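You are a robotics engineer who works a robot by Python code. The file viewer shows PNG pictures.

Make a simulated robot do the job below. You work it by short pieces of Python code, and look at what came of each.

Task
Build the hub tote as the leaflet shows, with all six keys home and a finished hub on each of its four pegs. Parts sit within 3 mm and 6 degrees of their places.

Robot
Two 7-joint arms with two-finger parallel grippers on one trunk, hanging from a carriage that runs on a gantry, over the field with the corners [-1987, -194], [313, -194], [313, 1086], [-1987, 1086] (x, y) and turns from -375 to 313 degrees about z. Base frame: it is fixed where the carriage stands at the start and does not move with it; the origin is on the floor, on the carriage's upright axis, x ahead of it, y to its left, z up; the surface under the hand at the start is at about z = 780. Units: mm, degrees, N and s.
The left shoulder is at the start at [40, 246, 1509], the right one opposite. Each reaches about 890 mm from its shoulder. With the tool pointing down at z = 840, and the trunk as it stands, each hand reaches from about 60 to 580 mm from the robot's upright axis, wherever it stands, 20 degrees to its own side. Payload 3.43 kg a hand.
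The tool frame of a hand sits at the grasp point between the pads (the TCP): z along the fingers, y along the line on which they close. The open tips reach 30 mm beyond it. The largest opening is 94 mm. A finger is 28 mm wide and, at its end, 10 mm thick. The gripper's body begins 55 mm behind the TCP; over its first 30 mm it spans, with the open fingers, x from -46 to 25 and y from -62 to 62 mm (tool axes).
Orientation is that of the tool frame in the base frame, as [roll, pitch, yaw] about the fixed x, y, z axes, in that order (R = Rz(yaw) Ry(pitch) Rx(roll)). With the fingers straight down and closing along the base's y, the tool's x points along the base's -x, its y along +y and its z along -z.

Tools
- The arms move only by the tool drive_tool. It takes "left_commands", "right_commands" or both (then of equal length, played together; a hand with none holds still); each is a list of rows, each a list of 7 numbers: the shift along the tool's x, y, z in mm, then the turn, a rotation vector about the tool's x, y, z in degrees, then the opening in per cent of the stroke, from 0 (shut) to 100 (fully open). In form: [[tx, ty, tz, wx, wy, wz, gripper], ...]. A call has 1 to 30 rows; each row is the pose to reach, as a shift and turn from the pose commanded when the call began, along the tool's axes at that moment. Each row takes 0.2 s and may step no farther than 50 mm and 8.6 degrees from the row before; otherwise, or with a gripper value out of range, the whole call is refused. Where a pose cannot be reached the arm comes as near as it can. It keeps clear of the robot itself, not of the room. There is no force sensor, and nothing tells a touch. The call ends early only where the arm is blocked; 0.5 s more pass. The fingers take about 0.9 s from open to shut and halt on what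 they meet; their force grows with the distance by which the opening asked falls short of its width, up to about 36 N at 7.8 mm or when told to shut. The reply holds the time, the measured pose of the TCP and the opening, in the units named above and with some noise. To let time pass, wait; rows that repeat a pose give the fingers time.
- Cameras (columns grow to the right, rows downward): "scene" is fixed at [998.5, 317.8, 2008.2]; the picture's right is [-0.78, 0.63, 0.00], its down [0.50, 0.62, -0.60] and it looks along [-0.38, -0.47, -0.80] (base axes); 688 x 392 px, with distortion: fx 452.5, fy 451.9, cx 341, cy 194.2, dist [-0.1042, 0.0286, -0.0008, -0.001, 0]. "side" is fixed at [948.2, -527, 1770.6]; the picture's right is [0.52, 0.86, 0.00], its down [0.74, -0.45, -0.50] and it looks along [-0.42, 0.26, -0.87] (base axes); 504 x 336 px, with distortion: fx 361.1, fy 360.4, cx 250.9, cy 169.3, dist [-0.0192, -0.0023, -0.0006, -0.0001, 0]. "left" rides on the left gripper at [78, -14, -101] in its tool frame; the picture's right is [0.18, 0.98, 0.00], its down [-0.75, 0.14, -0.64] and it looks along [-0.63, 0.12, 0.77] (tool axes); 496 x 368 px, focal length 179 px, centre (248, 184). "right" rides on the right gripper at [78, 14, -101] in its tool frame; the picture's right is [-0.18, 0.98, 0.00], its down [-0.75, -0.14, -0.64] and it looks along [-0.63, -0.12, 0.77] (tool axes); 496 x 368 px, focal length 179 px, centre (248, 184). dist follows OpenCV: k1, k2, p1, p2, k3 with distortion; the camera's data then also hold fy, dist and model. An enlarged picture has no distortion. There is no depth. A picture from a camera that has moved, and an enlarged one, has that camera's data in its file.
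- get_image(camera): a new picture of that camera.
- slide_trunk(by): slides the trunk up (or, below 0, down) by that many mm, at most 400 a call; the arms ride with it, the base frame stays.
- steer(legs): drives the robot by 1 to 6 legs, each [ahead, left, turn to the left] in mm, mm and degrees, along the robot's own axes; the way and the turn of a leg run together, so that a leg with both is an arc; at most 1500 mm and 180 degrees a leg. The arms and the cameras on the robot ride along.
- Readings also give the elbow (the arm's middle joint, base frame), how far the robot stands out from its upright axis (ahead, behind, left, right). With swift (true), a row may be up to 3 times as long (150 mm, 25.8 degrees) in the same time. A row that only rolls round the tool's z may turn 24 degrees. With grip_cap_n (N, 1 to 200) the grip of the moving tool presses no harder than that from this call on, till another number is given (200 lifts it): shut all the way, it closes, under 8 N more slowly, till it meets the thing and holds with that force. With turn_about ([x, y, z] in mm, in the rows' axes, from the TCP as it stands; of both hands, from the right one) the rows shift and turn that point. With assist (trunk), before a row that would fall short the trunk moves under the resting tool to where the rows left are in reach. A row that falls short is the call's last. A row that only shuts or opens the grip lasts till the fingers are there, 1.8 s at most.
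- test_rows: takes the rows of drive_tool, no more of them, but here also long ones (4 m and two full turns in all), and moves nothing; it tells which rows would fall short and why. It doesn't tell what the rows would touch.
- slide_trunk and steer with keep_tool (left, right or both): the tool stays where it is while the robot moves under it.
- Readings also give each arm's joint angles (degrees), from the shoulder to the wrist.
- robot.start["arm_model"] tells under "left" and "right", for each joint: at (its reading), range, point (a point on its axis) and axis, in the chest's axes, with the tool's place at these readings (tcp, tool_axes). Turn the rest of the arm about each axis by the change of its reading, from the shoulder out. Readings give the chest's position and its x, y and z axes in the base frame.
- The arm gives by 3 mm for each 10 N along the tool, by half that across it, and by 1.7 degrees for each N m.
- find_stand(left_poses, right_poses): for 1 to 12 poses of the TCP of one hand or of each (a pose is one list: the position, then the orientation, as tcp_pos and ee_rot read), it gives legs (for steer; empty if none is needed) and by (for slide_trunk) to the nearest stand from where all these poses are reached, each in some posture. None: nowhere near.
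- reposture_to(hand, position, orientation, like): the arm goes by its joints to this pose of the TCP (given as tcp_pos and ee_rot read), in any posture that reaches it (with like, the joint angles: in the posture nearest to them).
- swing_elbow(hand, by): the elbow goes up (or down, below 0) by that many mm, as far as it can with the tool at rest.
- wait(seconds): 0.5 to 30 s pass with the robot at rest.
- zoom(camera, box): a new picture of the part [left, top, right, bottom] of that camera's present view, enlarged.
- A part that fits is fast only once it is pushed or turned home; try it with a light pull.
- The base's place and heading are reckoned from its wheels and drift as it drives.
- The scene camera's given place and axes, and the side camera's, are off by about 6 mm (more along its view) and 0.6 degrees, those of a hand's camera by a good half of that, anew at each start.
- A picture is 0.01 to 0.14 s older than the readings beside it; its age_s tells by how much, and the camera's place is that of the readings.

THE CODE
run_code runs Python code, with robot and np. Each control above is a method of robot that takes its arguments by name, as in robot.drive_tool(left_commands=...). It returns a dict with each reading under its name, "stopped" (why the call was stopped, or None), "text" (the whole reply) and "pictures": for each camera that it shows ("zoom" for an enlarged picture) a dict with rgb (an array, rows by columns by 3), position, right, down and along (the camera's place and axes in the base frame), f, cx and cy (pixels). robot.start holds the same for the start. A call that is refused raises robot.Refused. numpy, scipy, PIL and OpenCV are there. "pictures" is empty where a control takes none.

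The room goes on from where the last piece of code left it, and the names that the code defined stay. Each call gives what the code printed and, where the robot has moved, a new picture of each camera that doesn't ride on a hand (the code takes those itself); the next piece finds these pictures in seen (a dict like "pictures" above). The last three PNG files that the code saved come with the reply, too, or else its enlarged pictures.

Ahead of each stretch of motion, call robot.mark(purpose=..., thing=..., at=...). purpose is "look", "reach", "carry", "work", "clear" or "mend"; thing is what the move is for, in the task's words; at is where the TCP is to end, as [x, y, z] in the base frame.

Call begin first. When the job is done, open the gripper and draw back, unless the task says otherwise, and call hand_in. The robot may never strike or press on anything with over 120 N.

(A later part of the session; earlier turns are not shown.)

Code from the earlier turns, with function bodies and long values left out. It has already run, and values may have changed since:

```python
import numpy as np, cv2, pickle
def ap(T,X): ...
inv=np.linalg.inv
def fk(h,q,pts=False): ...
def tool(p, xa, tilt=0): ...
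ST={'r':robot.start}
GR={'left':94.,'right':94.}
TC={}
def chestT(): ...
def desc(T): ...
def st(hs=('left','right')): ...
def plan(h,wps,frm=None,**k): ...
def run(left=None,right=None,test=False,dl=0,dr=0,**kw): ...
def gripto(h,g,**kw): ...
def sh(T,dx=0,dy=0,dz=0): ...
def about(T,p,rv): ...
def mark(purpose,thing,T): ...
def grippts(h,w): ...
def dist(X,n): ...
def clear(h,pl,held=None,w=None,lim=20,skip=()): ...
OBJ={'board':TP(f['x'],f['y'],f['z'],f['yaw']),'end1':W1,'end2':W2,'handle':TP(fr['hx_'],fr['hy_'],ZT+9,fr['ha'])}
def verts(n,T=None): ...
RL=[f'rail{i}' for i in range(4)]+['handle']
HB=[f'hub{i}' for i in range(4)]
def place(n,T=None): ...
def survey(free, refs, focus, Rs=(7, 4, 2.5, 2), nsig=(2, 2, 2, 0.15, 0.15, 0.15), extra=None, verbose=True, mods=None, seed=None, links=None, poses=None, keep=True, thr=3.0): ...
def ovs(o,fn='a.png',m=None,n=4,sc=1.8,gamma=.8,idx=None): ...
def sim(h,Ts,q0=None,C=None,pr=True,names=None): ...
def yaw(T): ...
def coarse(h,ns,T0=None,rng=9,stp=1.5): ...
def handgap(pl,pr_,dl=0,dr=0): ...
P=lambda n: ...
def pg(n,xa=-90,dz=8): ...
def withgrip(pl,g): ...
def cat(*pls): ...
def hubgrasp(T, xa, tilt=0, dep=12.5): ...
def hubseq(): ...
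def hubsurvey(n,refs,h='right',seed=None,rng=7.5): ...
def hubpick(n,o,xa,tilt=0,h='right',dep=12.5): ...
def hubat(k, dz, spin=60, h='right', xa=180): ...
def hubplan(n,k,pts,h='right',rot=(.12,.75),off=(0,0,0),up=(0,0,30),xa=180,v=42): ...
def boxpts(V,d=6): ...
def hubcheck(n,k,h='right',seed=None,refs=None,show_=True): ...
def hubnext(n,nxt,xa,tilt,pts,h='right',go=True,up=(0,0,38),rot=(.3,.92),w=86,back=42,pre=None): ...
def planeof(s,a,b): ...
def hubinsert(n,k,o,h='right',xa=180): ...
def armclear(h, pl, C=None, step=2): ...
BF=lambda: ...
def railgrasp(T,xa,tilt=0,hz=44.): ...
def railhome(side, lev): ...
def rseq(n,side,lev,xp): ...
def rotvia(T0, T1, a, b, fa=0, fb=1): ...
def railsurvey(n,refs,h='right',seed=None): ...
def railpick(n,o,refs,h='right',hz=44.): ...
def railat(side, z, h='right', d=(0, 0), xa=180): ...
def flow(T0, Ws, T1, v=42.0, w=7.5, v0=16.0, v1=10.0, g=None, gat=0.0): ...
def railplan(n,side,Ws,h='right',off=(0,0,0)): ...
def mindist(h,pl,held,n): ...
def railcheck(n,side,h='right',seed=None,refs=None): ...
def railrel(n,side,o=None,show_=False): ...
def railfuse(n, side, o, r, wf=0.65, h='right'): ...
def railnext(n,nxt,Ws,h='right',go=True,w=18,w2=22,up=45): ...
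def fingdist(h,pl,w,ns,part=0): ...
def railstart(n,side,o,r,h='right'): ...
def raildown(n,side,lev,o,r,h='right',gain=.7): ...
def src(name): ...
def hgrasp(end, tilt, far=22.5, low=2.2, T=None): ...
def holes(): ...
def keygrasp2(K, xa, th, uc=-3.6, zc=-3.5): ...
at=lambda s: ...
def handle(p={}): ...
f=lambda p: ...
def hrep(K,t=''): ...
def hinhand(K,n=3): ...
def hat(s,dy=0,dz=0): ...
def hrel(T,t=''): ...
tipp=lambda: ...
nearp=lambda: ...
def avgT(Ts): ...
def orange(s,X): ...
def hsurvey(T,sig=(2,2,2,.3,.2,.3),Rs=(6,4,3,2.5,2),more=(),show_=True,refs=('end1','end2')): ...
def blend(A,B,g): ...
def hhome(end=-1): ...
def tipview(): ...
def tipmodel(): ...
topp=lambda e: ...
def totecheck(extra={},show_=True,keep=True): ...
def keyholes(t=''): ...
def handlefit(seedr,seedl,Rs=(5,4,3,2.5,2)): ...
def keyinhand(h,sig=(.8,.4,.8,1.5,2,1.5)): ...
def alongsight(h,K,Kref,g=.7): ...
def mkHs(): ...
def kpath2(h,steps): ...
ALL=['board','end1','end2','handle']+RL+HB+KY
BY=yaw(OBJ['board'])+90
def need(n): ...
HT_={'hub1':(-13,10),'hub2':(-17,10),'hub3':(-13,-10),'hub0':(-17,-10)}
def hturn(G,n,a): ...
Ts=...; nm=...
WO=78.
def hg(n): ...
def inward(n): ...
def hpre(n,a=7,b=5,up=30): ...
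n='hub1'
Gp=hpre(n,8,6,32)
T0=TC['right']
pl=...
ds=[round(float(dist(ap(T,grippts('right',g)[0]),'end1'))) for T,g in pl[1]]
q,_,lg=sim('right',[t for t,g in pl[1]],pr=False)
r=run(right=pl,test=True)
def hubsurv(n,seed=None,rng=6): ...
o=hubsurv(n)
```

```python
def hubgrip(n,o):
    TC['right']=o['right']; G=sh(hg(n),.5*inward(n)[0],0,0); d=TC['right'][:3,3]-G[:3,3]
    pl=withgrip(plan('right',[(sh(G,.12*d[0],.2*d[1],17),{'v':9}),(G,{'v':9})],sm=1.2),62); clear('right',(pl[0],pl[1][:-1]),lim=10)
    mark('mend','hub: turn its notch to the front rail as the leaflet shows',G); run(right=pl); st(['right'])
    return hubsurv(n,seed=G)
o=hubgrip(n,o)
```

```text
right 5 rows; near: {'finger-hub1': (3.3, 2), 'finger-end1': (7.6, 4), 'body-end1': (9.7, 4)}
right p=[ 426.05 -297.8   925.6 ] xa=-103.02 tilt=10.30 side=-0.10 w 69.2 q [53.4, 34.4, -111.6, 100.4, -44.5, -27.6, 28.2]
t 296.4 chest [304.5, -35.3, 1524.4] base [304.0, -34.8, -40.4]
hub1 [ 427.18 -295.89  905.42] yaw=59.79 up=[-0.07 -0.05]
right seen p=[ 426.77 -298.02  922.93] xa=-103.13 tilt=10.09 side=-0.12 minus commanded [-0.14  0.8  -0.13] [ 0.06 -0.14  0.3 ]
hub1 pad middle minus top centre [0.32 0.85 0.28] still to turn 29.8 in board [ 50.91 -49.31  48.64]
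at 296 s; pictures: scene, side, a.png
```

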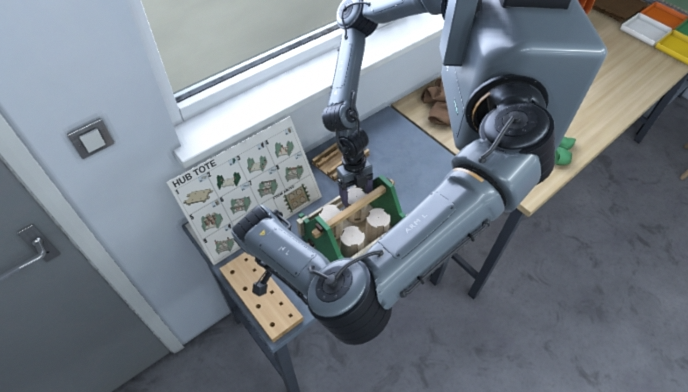

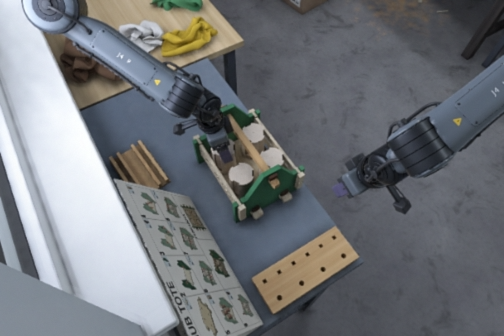

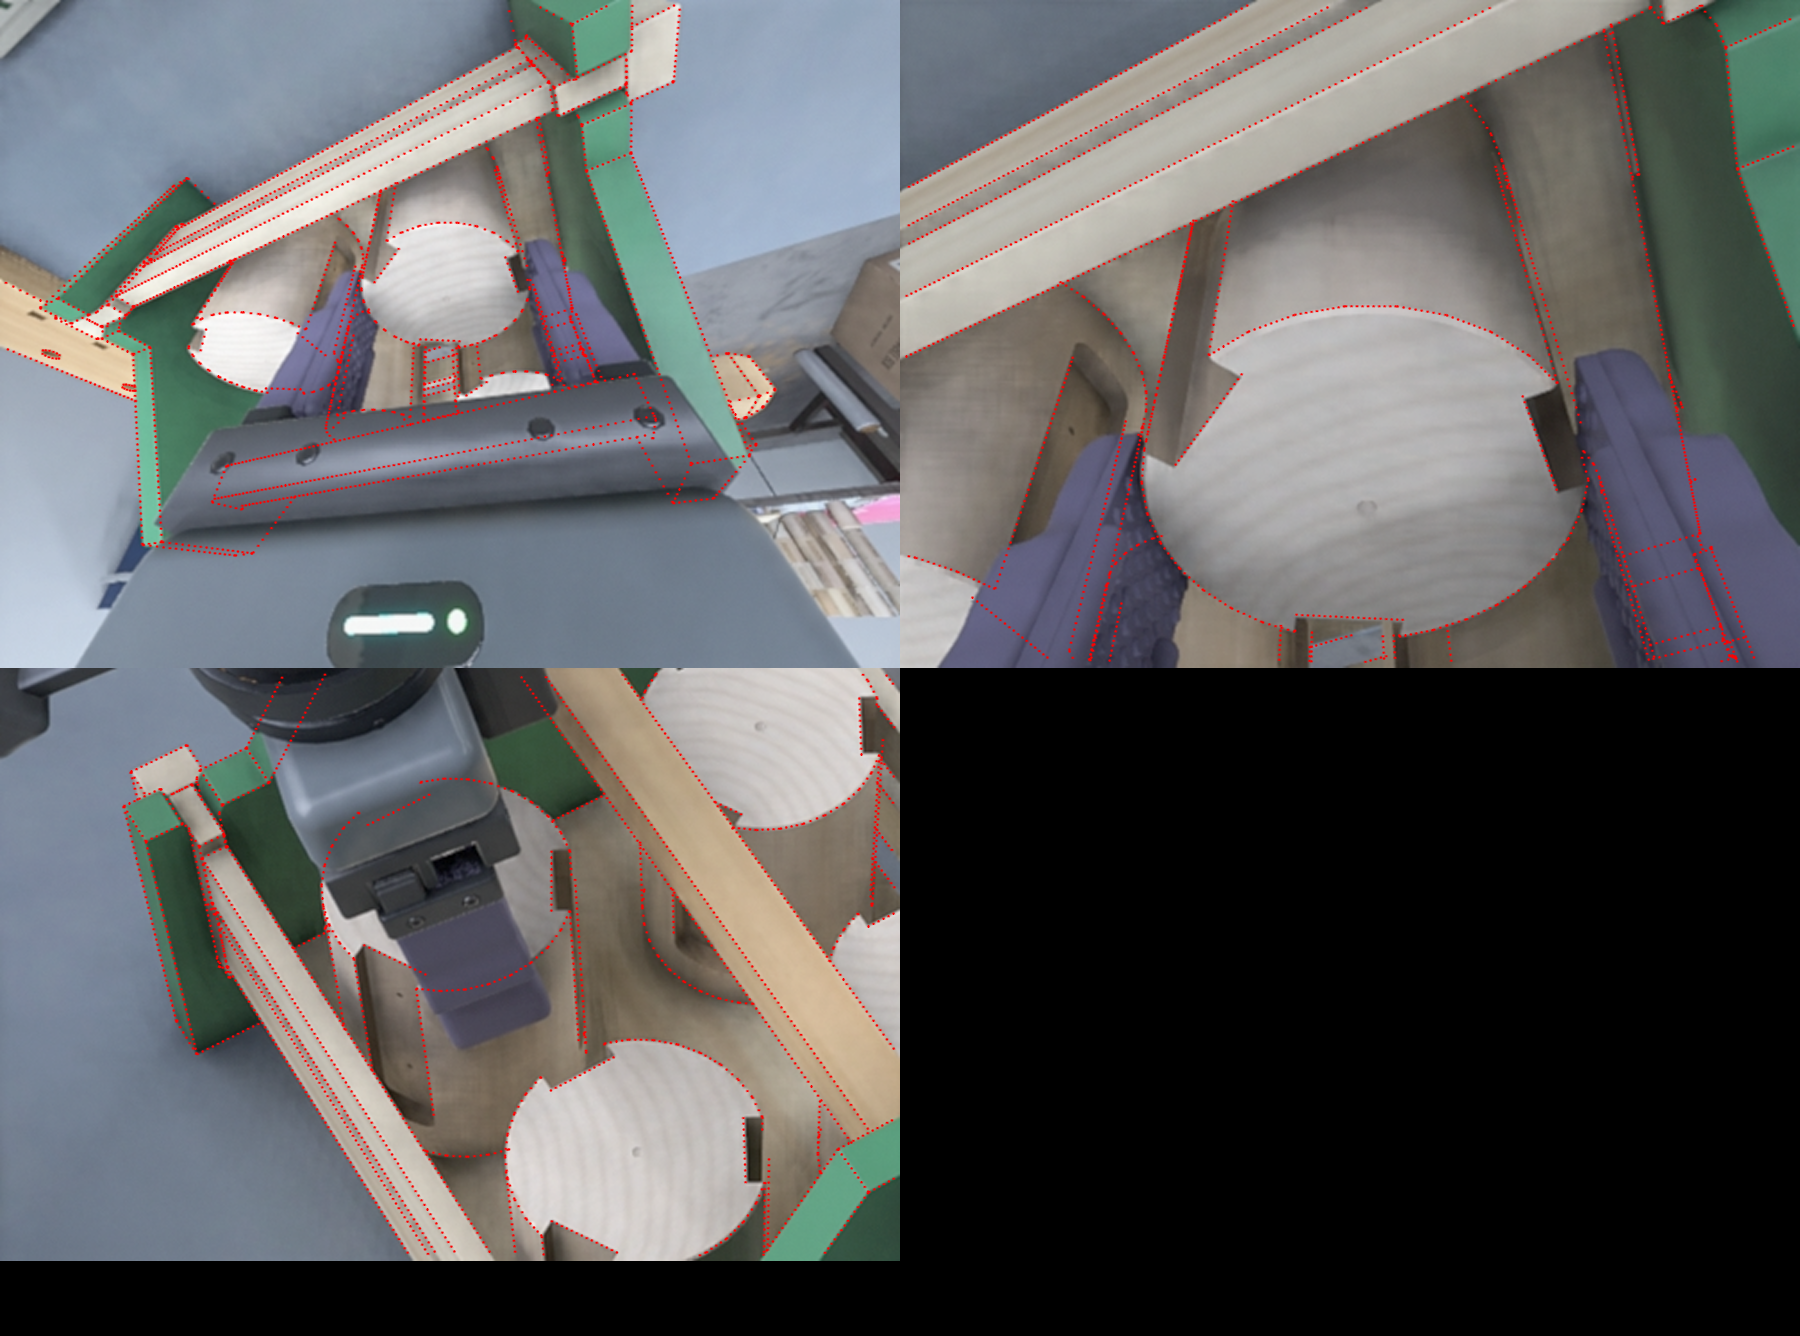

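```python
def hubturn(n,o):
    TC['right']=T0=o['right']; a=need(n); c=P(n).copy(); q=ap(inv(OBJ['board']),c); nom=ap(OBJ['board'],[50*np.sign(q[0]),50*np.sign(q[1]),q[2]]); d=.6*(nom-c)
    Ts=[sh(about(T0,c,[0,0,a*f]),d[0]*f,d[1]*f,.5*min(1,4*f)) for f in(.08,.24,.43,.62,.8,.93,1.)]
    pl=(T0,[(T,GR['right']) for T in Ts]); clear('right',pl,w=70,lim=10,skip=(n,))
    mark('mend','hub: turn its notch to the front rail as the leaflet shows',Ts[-1]); run(right=pl); st(['right'])
    OBJ[n]=sh(about(OBJ[n],c,[0,0,a]),d[0],d[1],0); return hubsurv(n,seed=coarse('right',['end1','end2','handle']+RL+[m for m in HB if m!=n],rng=3,stp=1))
o=hubturn(n,o)
```

```text
right 7 rows; near: {}
right p=[ 427.15 -297.8   925.9 ] xa=-73.84 tilt=10.30 side=-0.19 w 69.1 q [58.8, 28.8, -117.4, 97.5, -47.9, -21.7, 6.2]
t 298.1 chest [304.6, -35.2, 1524.9] base [304.0, -34.8, -40.4]
right coarse (np.float64(12.321017434918447), array([ 1., -1.,  0.]))
hub1 [ 427.36 -295.83  905.29] yaw=89.04 up=[-0.13 -0.17]
right seen p=[ 428.07 -297.86  922.73] xa=-73.75 tilt=10.10 side=-0.10 minus commanded [ 0.58 -0.47 -0.71] [ 0.    0.03 -0.41]
hub1 pad middle minus top centre [-0.12  0.93  0.21] still to turn 0.5 in board [ 50.75 -49.09  48.51]
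at 298 s; pictures: scene, side, a.png
```

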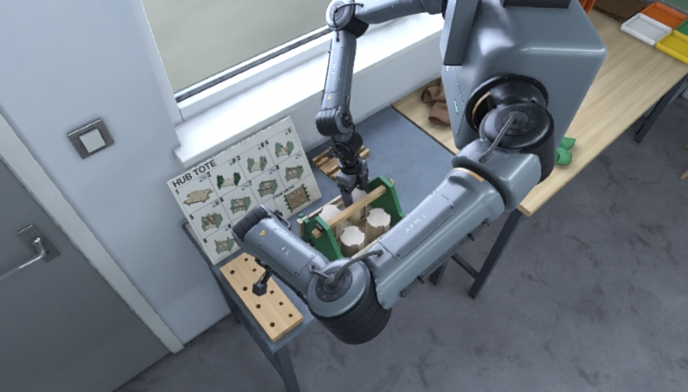

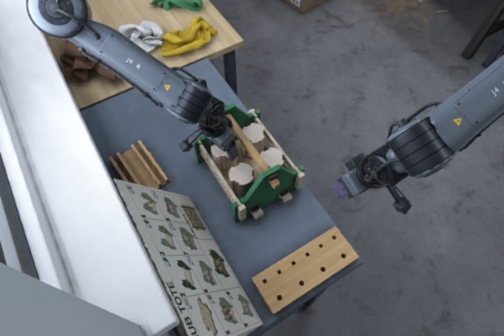

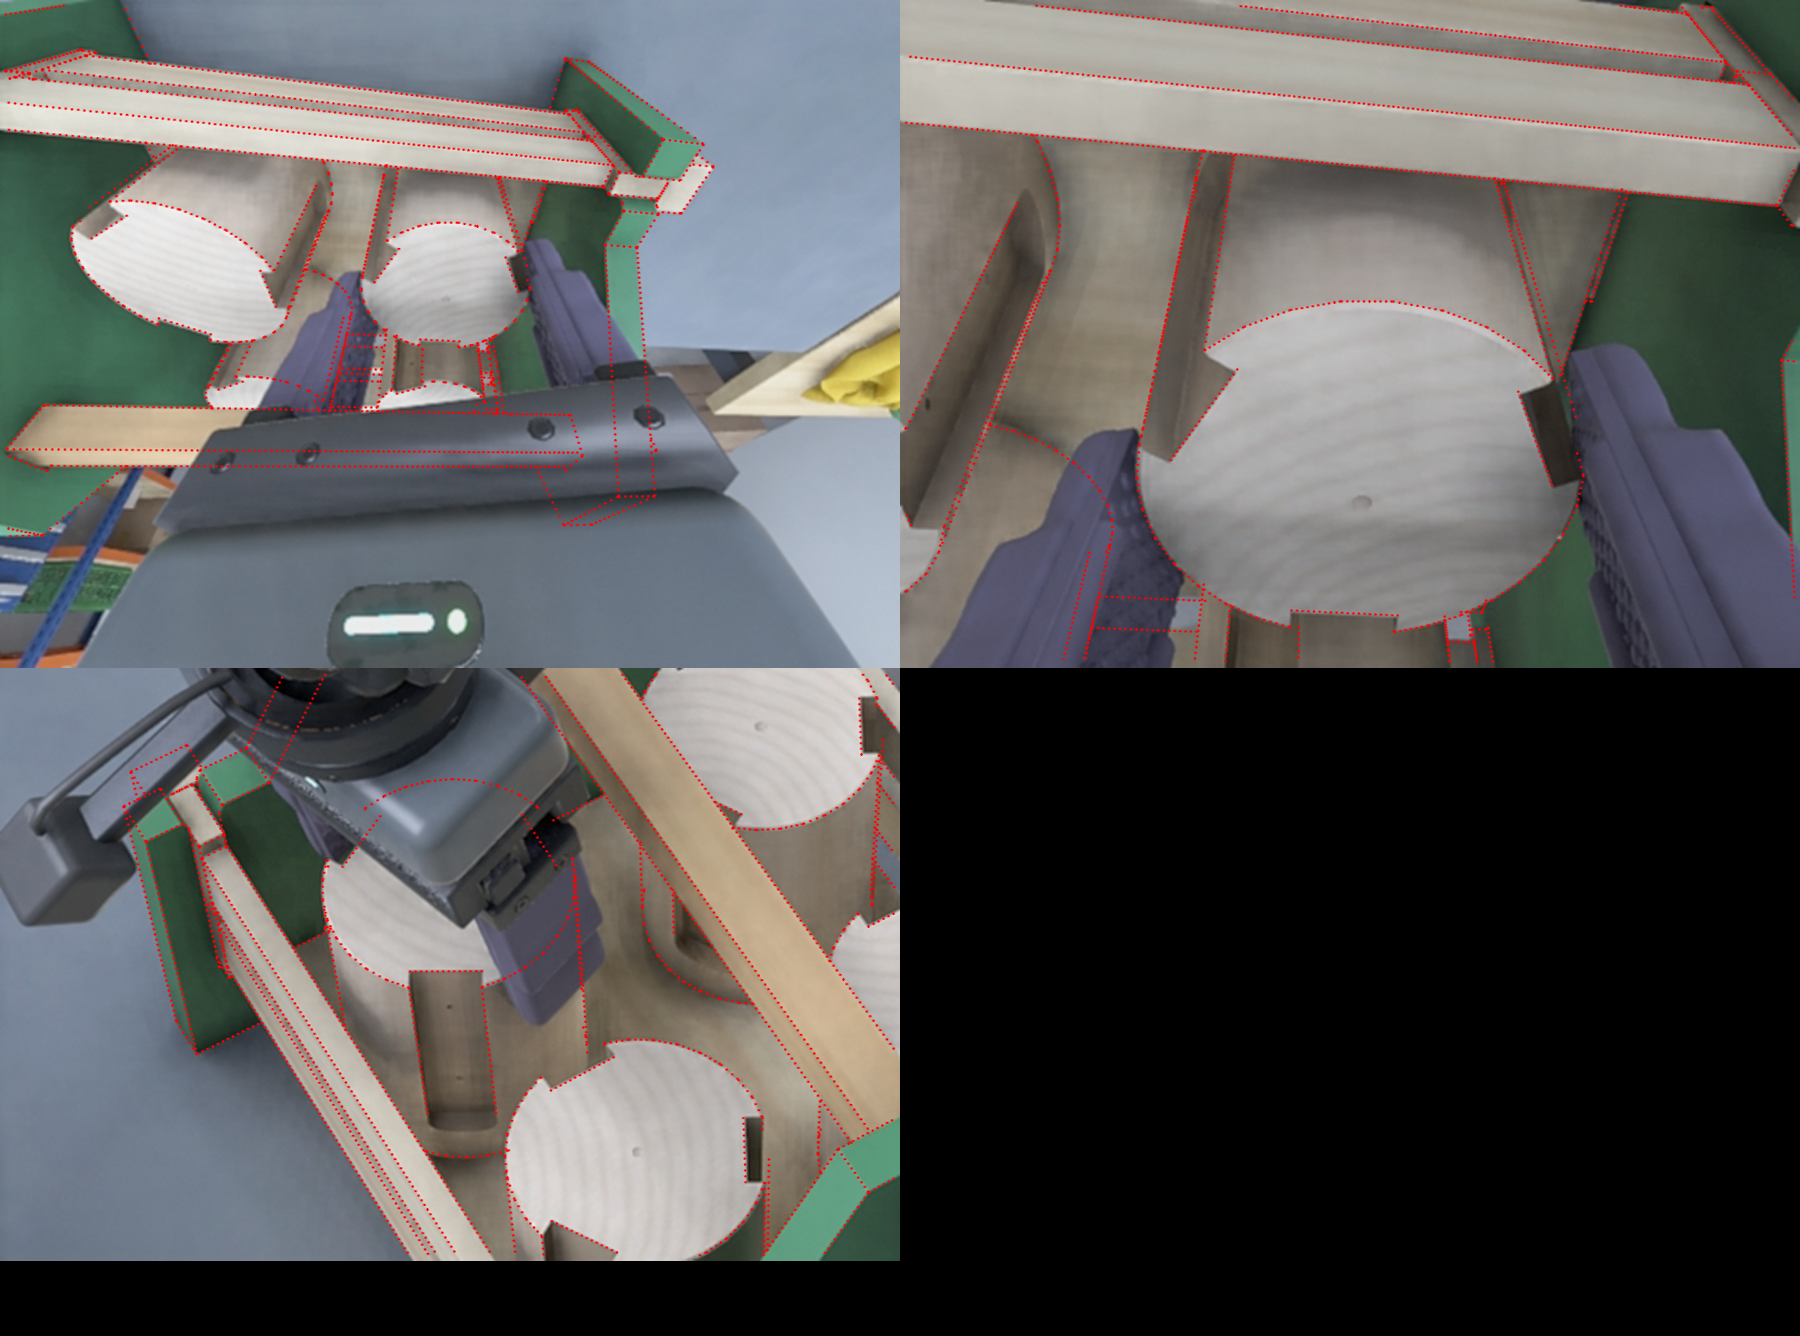

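```python
def hubgo(n,nxt,o,Ws,go=True,a=6,b=3,up=26):
    TC['right']=T0=o['right']; Gp=hpre(nxt,a,b,up); g0=GR['right']; GR['right']=WO
    xa0=np.degrees(np.arctan2(T0[0,1],-T0[1,1]))%360; v=inward(n)
    pl=plan('right',flow(T0,[(T0[0,3]+.8*v[0],T0[1,3],T0[2,3]+19,xa0,HT_[n][1])]+Ws,Gp,v=30,v0=10,v1=9),sm=1.1); clear('right',pl,lim=16); armclear('right',pl)
    r=run(right=pl,test=True); GR['right']=g0; assert 'every row' in r['text']
    if go:
        mark('mend','hub: turn its notch to the front rail as the leaflet shows',Gp); gripto('right',WO); run(right=pl); st(['right'])
    return pl
pl=hubgo('hub1','hub2',o,[(445,-301,953,280,10),(490,-302,954,263,10)],go=False)
print([round(float(min(dist(ap(T,grippts('right',WO)[0]),m) for m in HB)),1) for T,g in pl[1]])
```

```text
right 8 rows; near: {'finger-end1': (9.2, 0), 'finger-handle': (14.8, 0), 'finger-hub1': (2.1, 1), 'finger-hub2': (9.3, 1), 'finger-end2': (12.2, 7)}
forearm surface to {'end1': (75, 0), 'end2': (84, 0)} end q [  60.   23. -109.   90.  -51.  -20.   38.]
test 8 rows: every row is in reach
[4.2, 9.3, 16.1, 16.7, 16.7, 15.0, 12.6, 11.8]
at 298 s; pictures: scene, side
```

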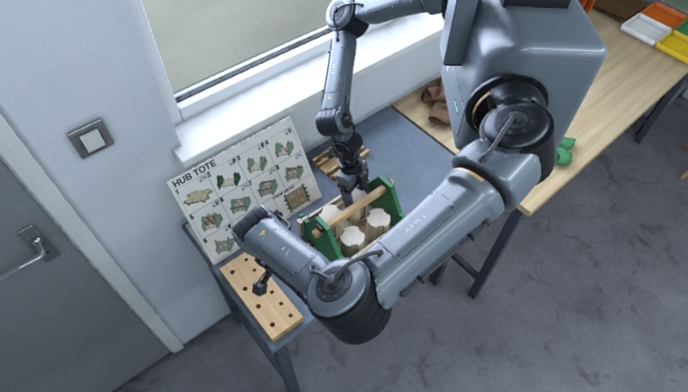

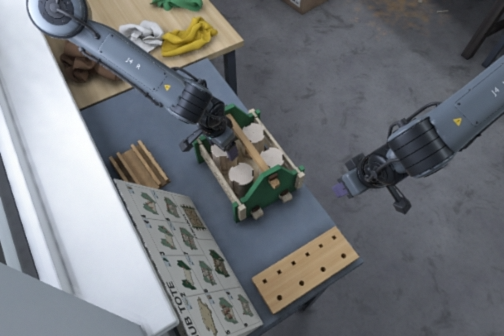

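```python
def hubgo(n,nxt,o,Ws,go=True,a=6,b=3,up=26,Gp=None,v1=9,vv=30):
    TC['right']=T0=o['right']; Gp=hpre(nxt,a,b,up) if Gp is None else Gp; g0=GR['right']; GR['right']=WO
    xa0=np.degrees(np.arctan2(T0[0,1],-T0[1,1]))%360; v=inward(n)
    pl=plan('right',flow(T0,[(T0[0,3]+.3*v[0],T0[1,3],T0[2,3]+15,xa0,HT_[n][1]),(T0[0,3]+2*v[0],T0[1,3],T0[2,3]+28,xa0,HT_[n][1])]+Ws,Gp,v=vv,v0=9,v1=v1),sm=1.1); clear('right',pl,lim=16); armclear('right',pl)
    r=run(right=pl,test=True); GR['right']=g0; assert 'every row' in r['text']
    if go:
        mark('mend' if nxt else 'clear','hub: turn its notch to the front rail as the leaflet shows' if nxt else 'hub tote',Gp); gripto('right',WO); run(right=pl); st(['right'])
    return pl
pl=hubgo('hub1','hub2',o,[(450,-301,960,278,10),(492,-302,958,262,10)])
n='hub2'; o=hubsurv(n)
```

```text
right 8 rows; near: {'finger-end1': (9.2, 0), 'finger-handle': (14.1, 1), 'finger-hub1': (3.7, 1), 'finger-hub2': (12.0, 7), 'finger-end2': (12.2, 7)}
forearm surface to {'end1': (76, 0), 'end2': (84, 0)} end q [  60.   23. -110.   90.  -51.  -20.   38.]
test 8 rows: every row is in reach
right p=[ 519.85 -300.91  952.4 ] xa=-107.32 tilt=10.00 side=-0.10 w 77.8 q [58.1, 24.1, -106.5, 91.2, -52.8, -21.7, 37.3]
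t 301.2 chest [304.5, -35.3, 1524.7] base [304.0, -34.8, -40.4]
right coarse (np.float64(12.562688254929151), array([0., 0., 0.]))
hub2 [ 527.6  -294.95  905.27] yaw=60.02 up=[-0.16 -0.2 ]
right seen p=[ 520.77 -300.97  950.18] xa=-107.38 tilt=9.87 side=-0.15 minus commanded [ 0.14 -0.06  1.15] [-0.17 -0.11  0.05]
hub2 pad middle minus top centre [-5.89 -3.17 27.67] still to turn 29.5 in board [49.08 51.17 48.45]
at 301 s; pictures: scene, side, a.png
```

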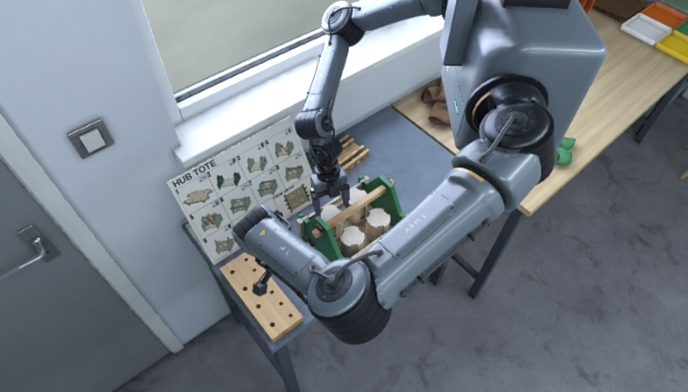

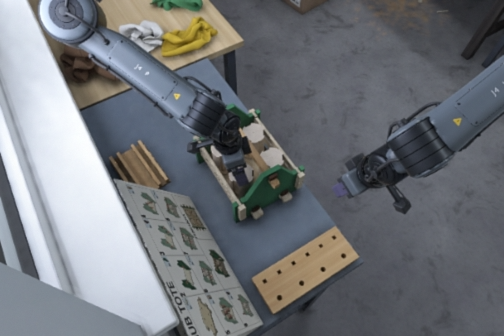

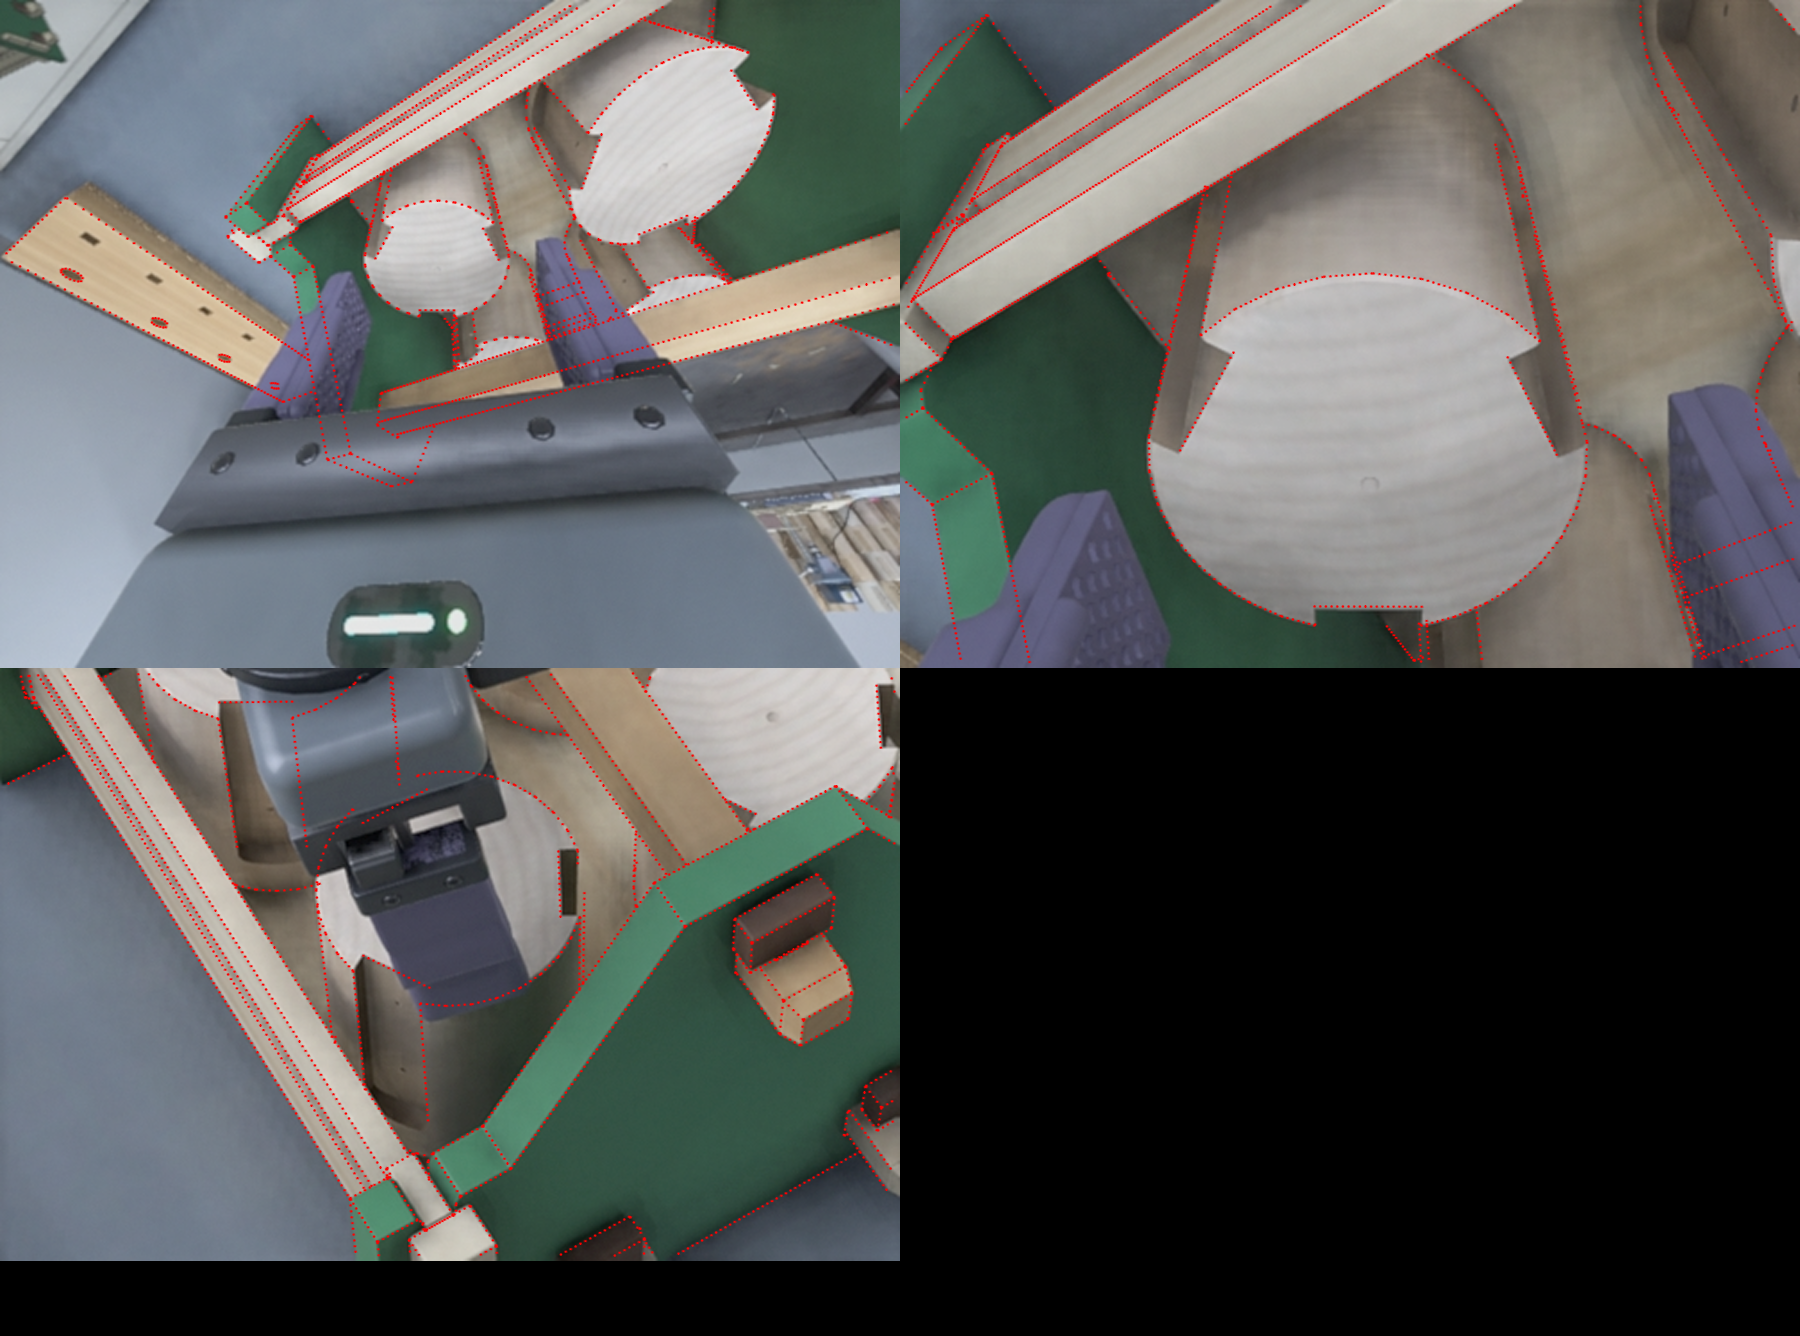

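```python
o=hubgrip(n,o)
e=ap(o['right'],[0,0,17.5])-P(n); assert np.linalg.norm(e[:2])<2.2 and abs(e[2])<3 and 67<ST['r']['right_grip_width']<71
o=hubturn(n,o)
```

```text
right 5 rows; near: {'finger-end2': (6.7, 4), 'finger-hub2': (3.5, 2)}
right p=[ 525.15 -297.51  924.5 ] xa=-107.25 tilt=10.10 side=0.29 w 69.3 q [55.8, 21.3, -107.2, 84.9, -50.4, -20.4, 34.0]
t 303.8 chest [304.5, -35.2, 1524.7] base [304.0, -34.8, -40.4]
hub2 [ 526.98 -294.68  905.61] yaw=59.94 up=[-0.18 -0.14]
right seen p=[ 526.09 -298.19  922.6 ] xa=-107.31 tilt=9.94 side=0.31 minus commanded [-0.1  -0.34 -0.4 ] [0.04 0.32 0.12]
hub2 pad middle minus top centre [-0.08 -0.6  -0.25] still to turn 29.6 in board [48.86 50.56 48.79]
right 7 rows; near: {'finger-end2': (8.7, 6)}
right p=[ 527.05 -298.41  925.7 ] xa=-77.49 tilt=10.10 side=0.10 w 69.3 q [60.5, 16.4, -113.3, 81.2, -52.4, -13.3, 9.7]
t 305.6 chest [304.6, -35.2, 1524.7] base [304.0, -34.8, -40.4]
right coarse (np.float64(12.231796560148112), array([0., 1., 0.]))
hub2 [ 526.32 -294.6   906.06] yaw=89.73 up=[-0.42 -0.17]
right seen p=[ 527.23 -298.22  923.21] xa=-77.56 tilt=9.91 side=-0.01 minus commanded [-0.45  0.57  0.11] [ 0.04 -0.33  0.11]
hub2 pad middle minus top centre [ 0.27 -0.68 -0.1 ] still to turn -0.2 in board [48.77 50.09 49.25]
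at 306 s; pictures: scene, side, a.png
```

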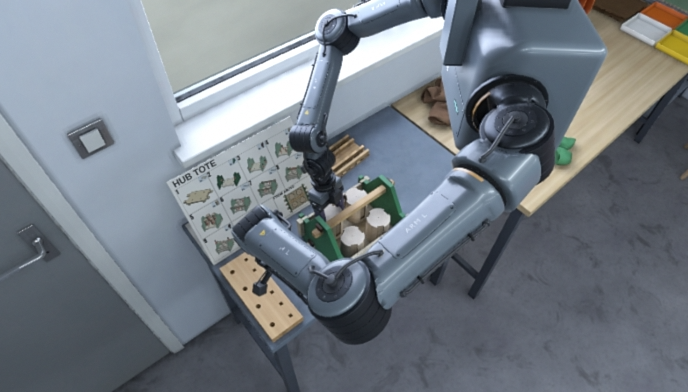

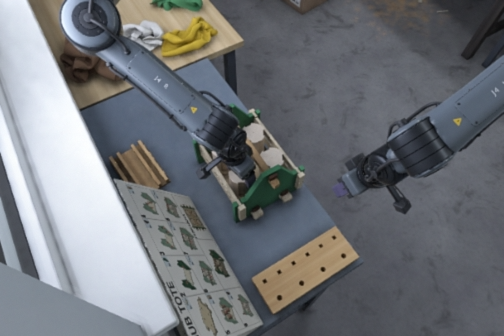

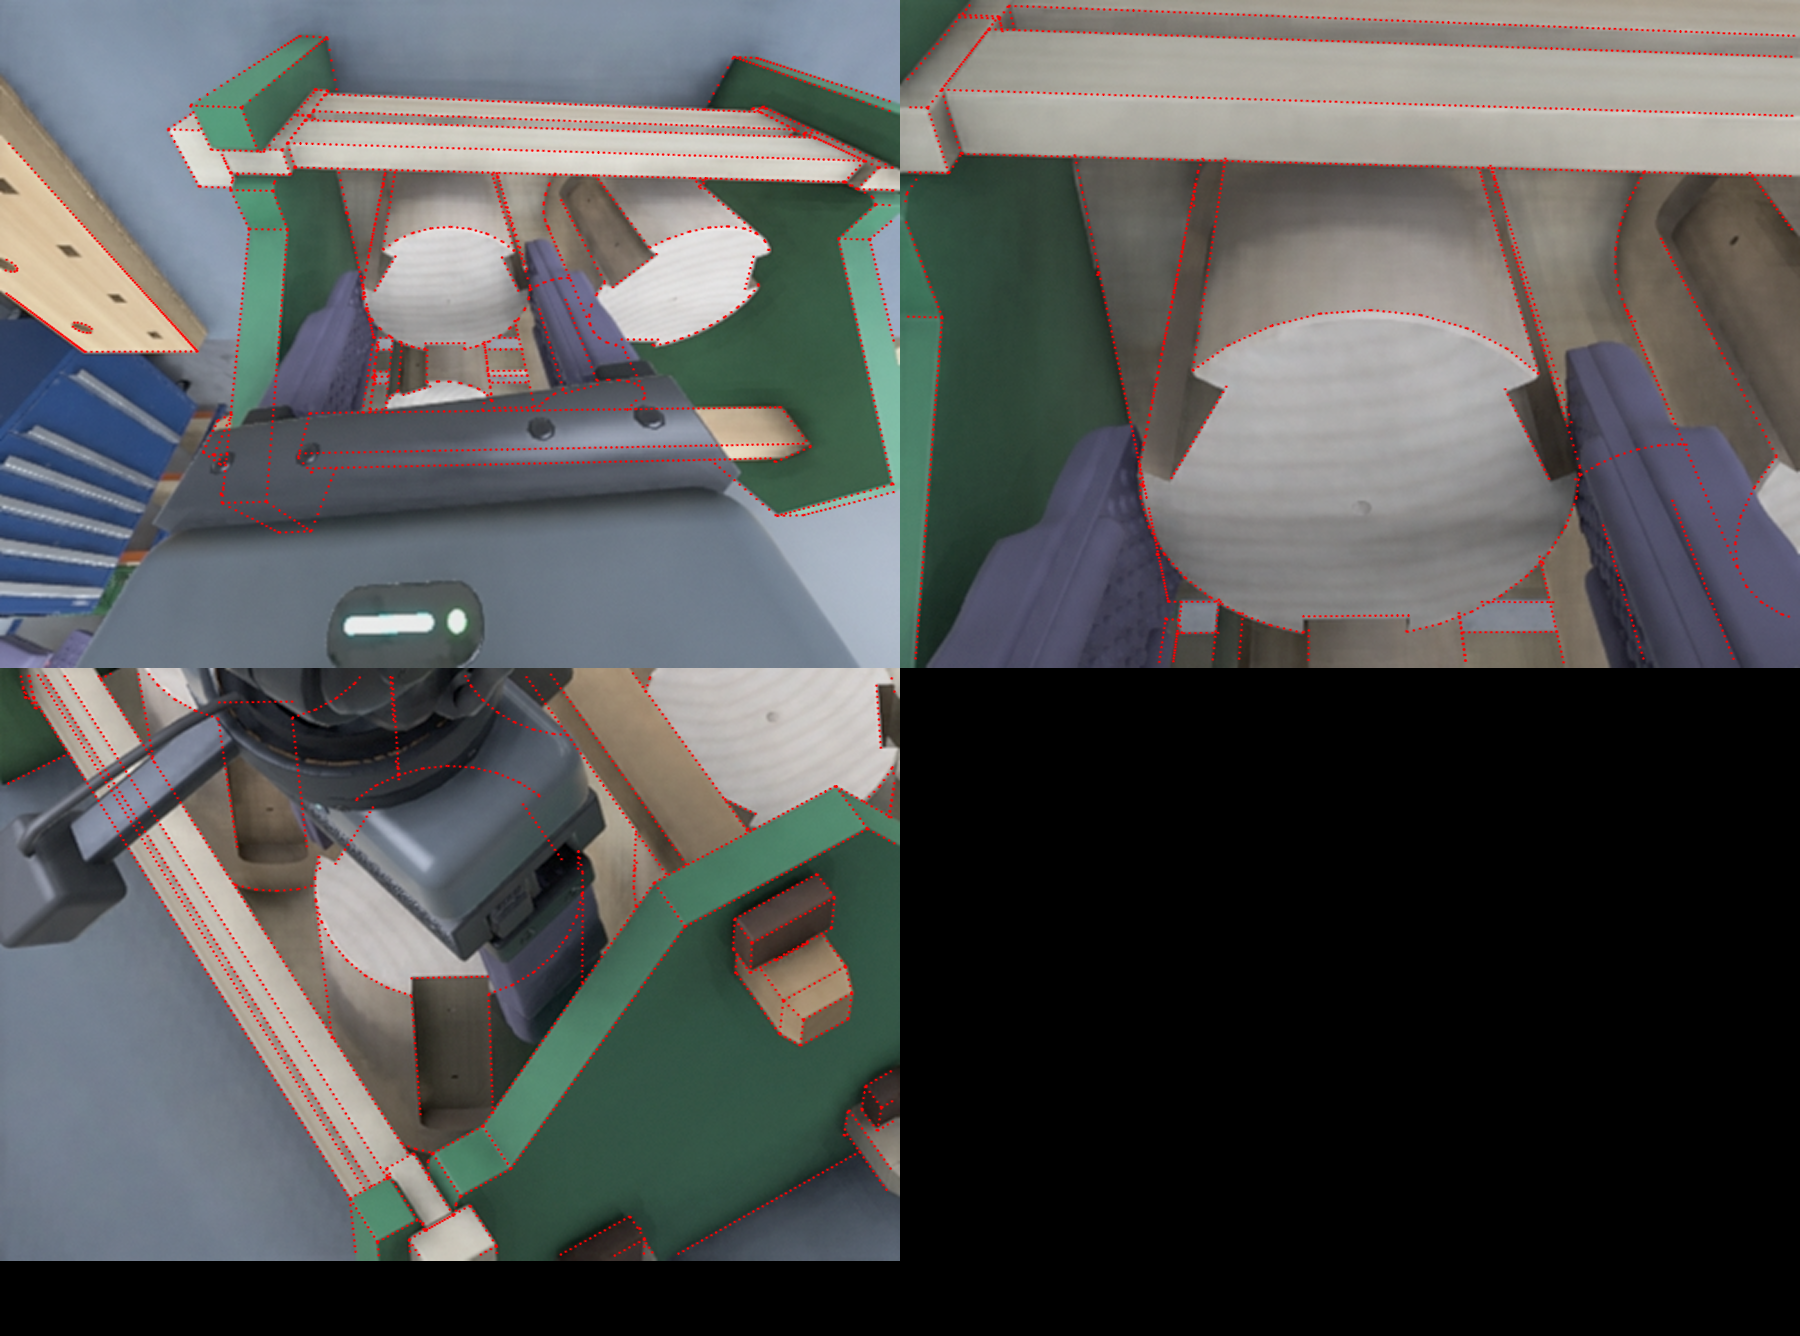

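```python
Ws=[(516,-297,985,279,8),(510,-275,1006,274,4),(509,-220,1007,265,-4),(513,-192,985,259,-9)]
pl=hubgo('hub2','hub3',o,Ws,go=False,a=8,b=5,up=30,vv=32)
for m in('handle','end2'): print(m,[round(float(dist(ap(T,grippts('right',WO)[0]),m))) for T,g in pl[1]])
print(min(handgap((TC['left'],[(TC['left'],36)]),pl)))
```

```text
right 10 rows; near: {'finger-end2': (5.6, 0), 'finger-hub1': (12.6, 1), 'finger-hub2': (4.5, 0), 'body-end2': (7.9, 0), 'finger-handle': (10.8, 3), 'finger-hub3': (15.9, 9)}
forearm surface to {'end2': (77, 0), 'end1': (98, 9)} end q [  58.   -5. -116.   83.  -74.  -34.   67.]
test 10 rows: every row is in reach
handle [18, 15, 15, 19, 21, 18, 17, 21, 21, 21]
end2 [6, 9, 19, 24, 26, 25, 22, 17, 15, 13]
145
at 306 s; pictures: scene, side
```

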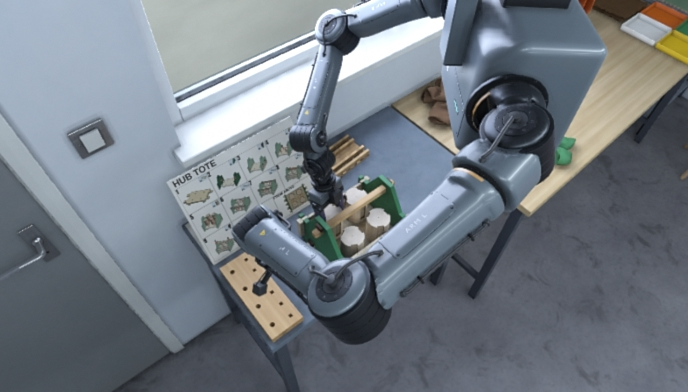

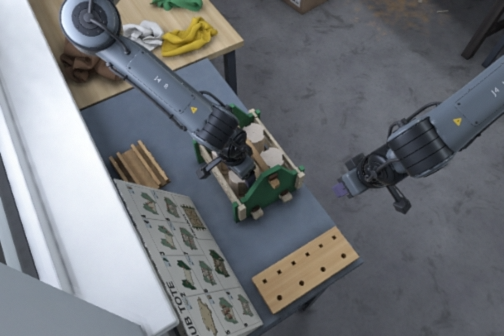

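```python
Ws=[(516,-299,990,279,8),(510,-277,1014,274,4),(509,-218,1014,265,-4),(513,-190,988,259,-9)]
pl=hubgo('hub2','hub3',o,Ws,a=8,b=5,up=30,vv=32)
n='hub3'; o=hubsurv(n)
```

```text
right 11 rows; near: {'finger-end2': (5.6, 0), 'finger-hub1': (12.9, 1), 'finger-hub2': (4.2, 1), 'body-end2': (7.7, 0), 'finger-handle': (14.3, 3), 'finger-hub3': (15.9, 10)}
forearm surface to {'end2': (76, 0), 'end1': (98, 10)} end q [  58.   -5. -116.   83.  -74.  -33.   67.]
test 11 rows: every row is in reach
right p=[ 520.56 -187.51  956.5 ] xa=-103.32 tilt=-9.70 side=0.10 w 77.9 q [61.2, -6.9, -120.3, 84.1, -71.0, -29.5, 69.7]
t 309.0 chest [303.1, -35.1, 1525.1] base [304.0, -34.8, -40.4]
right coarse (np.float64(13.068036720428204), array([0., 0., 0.]))
hub3 [ 528.31 -195.25  905.51] yaw=179.61 up=[-0.03  0.01]
right seen p=[ 522.16 -187.14  953.08] xa=-103.39 tilt=-9.72 side=0.13 minus commanded [ 1.14 -0.07 -0.02] [0.3  0.07 0.04]
hub3 pad middle minus top centre [-6.88  5.24 30.33] still to turn 30.0 in board [-50.45  51.02  48.64]
at 309 s; pictures: scene, side, a.png
```

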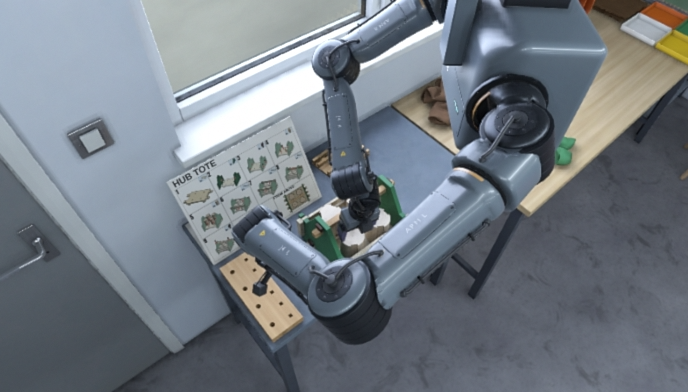

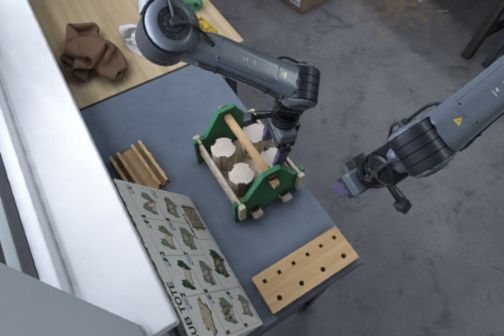

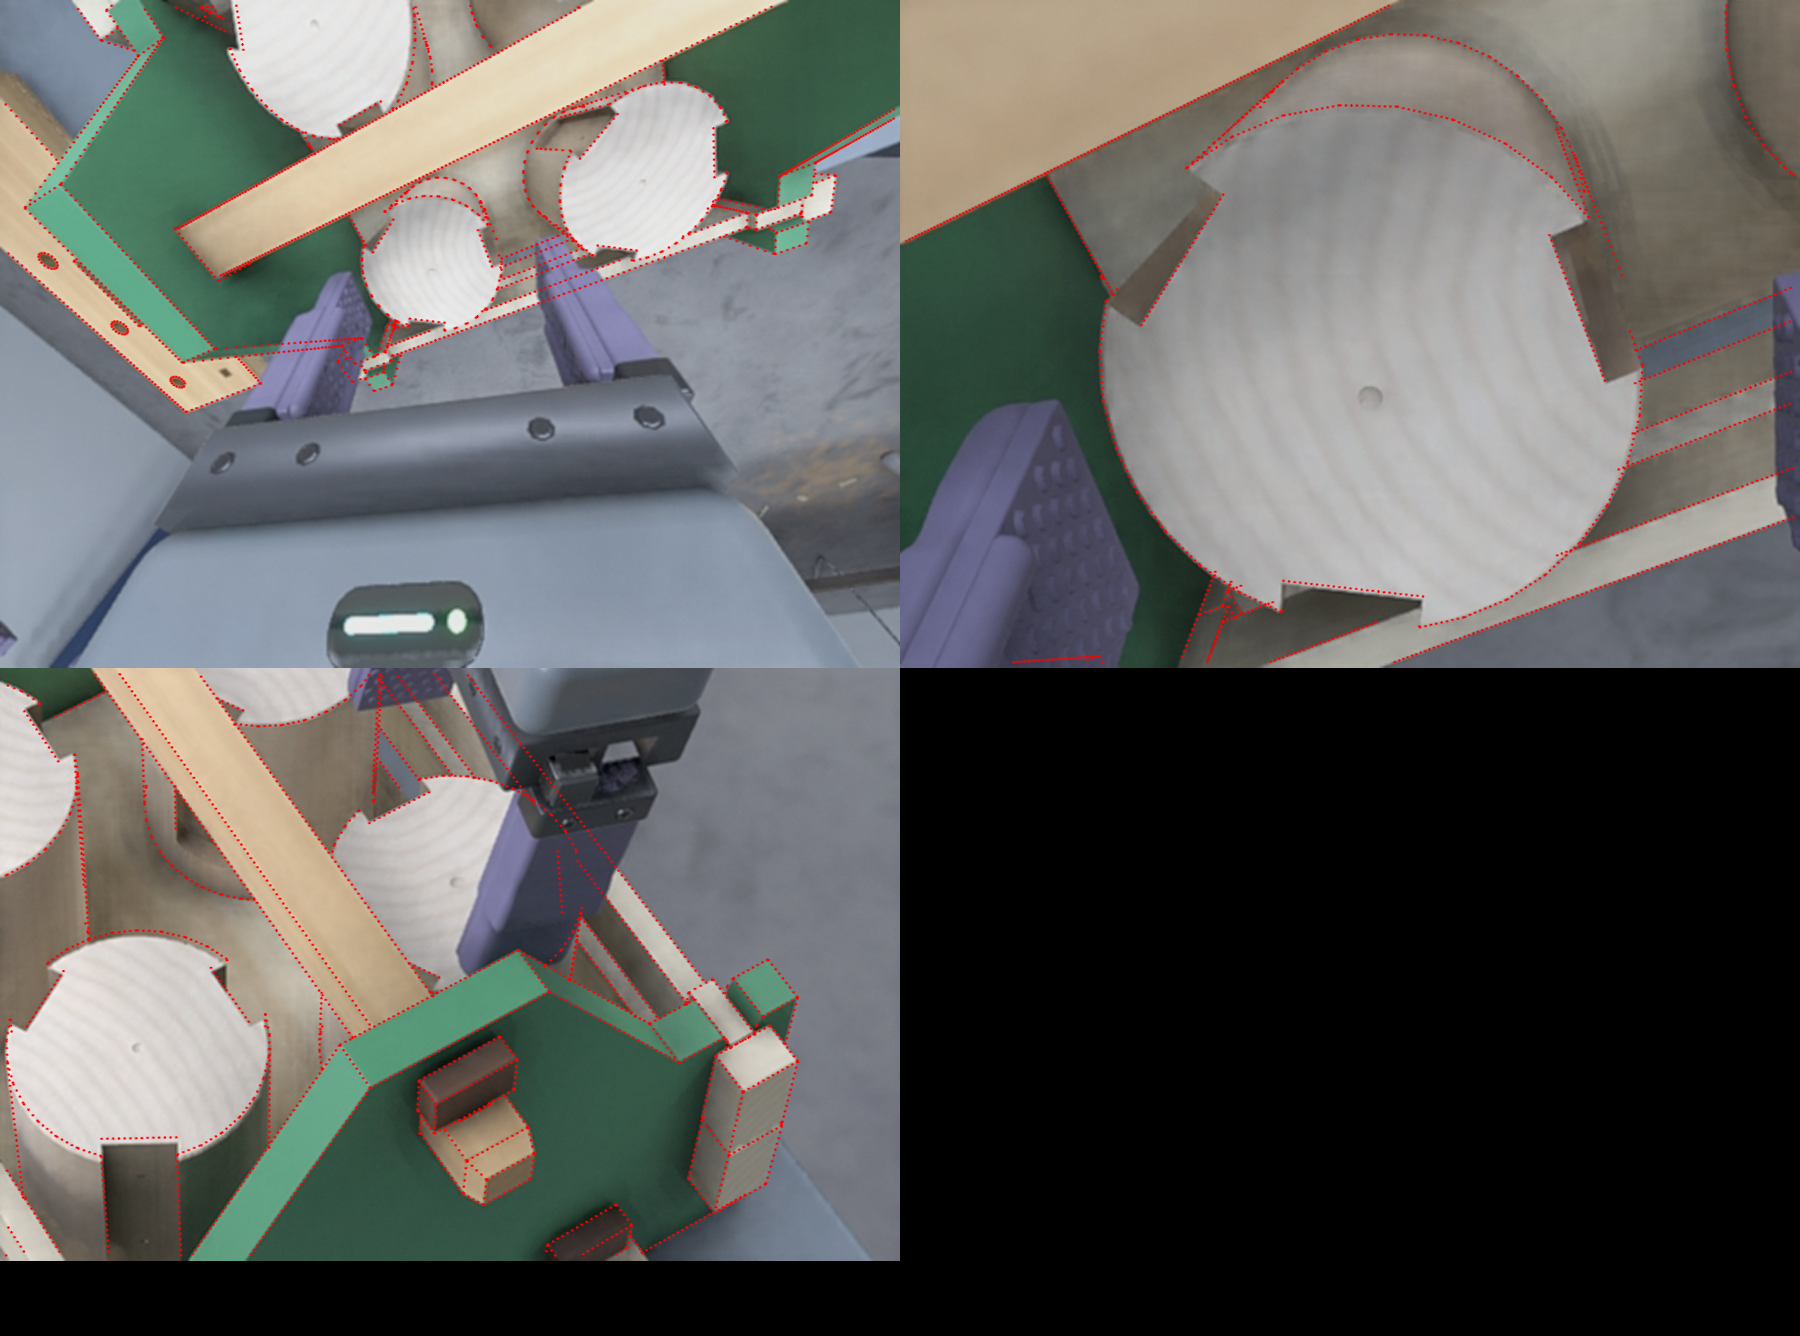

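```python
def hubrefit(ns): survey({m:(.8,.8,.6,.3,.3,1.5) for m in ns},['end1','end2','handle','board']+RL,{'side':[verts(m) for m in ns],'scene':[verts(m) for m in ns]},Rs=(4,3,2.5,2),verbose=False)
hubrefit(['hub1','hub2'])
def hubgrip(n,o,off=.5):
    TC['right']=o['right']; G=sh(hg(n),off*inward(n)[0],0,0); d=TC['right'][:3,3]-G[:3,3]
    pl=withgrip(plan('right',[(sh(G,.12*d[0],.2*d[1],17),{'v':9}),(G,{'v':9})],sm=1.2),62); clear('right',(pl[0],pl[1][:-1]),lim=10)
    mark('mend','hub: turn its notch to the front rail as the leaflet shows',G); run(right=pl); st(['right'])
    return hubsurv(n,seed=G)
o=hubgrip(n,o,1.2)
e=ap(o['right'],[0,0,17.5])-P(n); assert np.linalg.norm(e[:2])<2.2 and abs(e[2])<3 and 67<ST['r']['right_grip_width']<71
o=hubturn(n,o)
```

```text
hub1 [ 427.36 -295.89  905.59] yaw=89.26 up=[-0.33 -0.17]
hub2 [ 527.26 -295.46  905.27] yaw=90.02 up=[-0.49 -0.29]
right 5 rows; near: {'finger-end2': (5.5, 4), 'finger-hub3': (2.6, 2), 'body-end2': (7.6, 4)}
right p=[ 526.66 -191.21  927.8 ] xa=-103.40 tilt=-10.20 side=0.00 w 69.1 q [58.5, -8.2, -122.3, 77.2, -67.0, -29.3, 64.7]
t 310.9 chest [303.2, -35.1, 1525.1] base [304.0, -34.8, -40.4]
hub3 [ 527.2  -195.01  905.61] yaw=179.74 up=[-0.09  0.05]
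right seen p=[ 528.21 -191.44  923.38] xa=-103.48 tilt=-10.25 side=0.06 minus commanded [0.4  0.85 0.14] [-0.23  0.12 -0.05]
hub3 pad middle minus top centre [0.27 0.55 0.55] still to turn 29.8 in board [-50.64  49.96  48.75]
right 7 rows; near: {'finger-end2': (9.0, 0)}
right p=[ 525.16 -193.21  926.8 ] xa=-73.92 tilt=-10.10 side=0.10 w 69.0 q [59.7, -6.3, -124.6, 82.4, -62.5, -34.2, 36.9]
t 312.6 chest [303.1, -35.1, 1525.0] base [304.0, -34.8, -40.4]
right coarse (np.float64(13.132054243490373), array([-1., -1.,  0.]))
hub3 [ 526.62 -196.31  905.82] yaw=-151.01 up=[-0.12 -0.3 ]
right seen p=[ 525.78 -192.81  923.98] xa=-74.00 tilt=-10.23 side=0.11 minus commanded [-0.58 -0.97  0.1 ] [ 0.01  0.05 -0.35]
hub3 pad middle minus top centre [-0.01  0.5   0.94] still to turn 0.6 in board [-49.63  49.41  48.96]
at 313 s; pictures: scene, side, a.png
```

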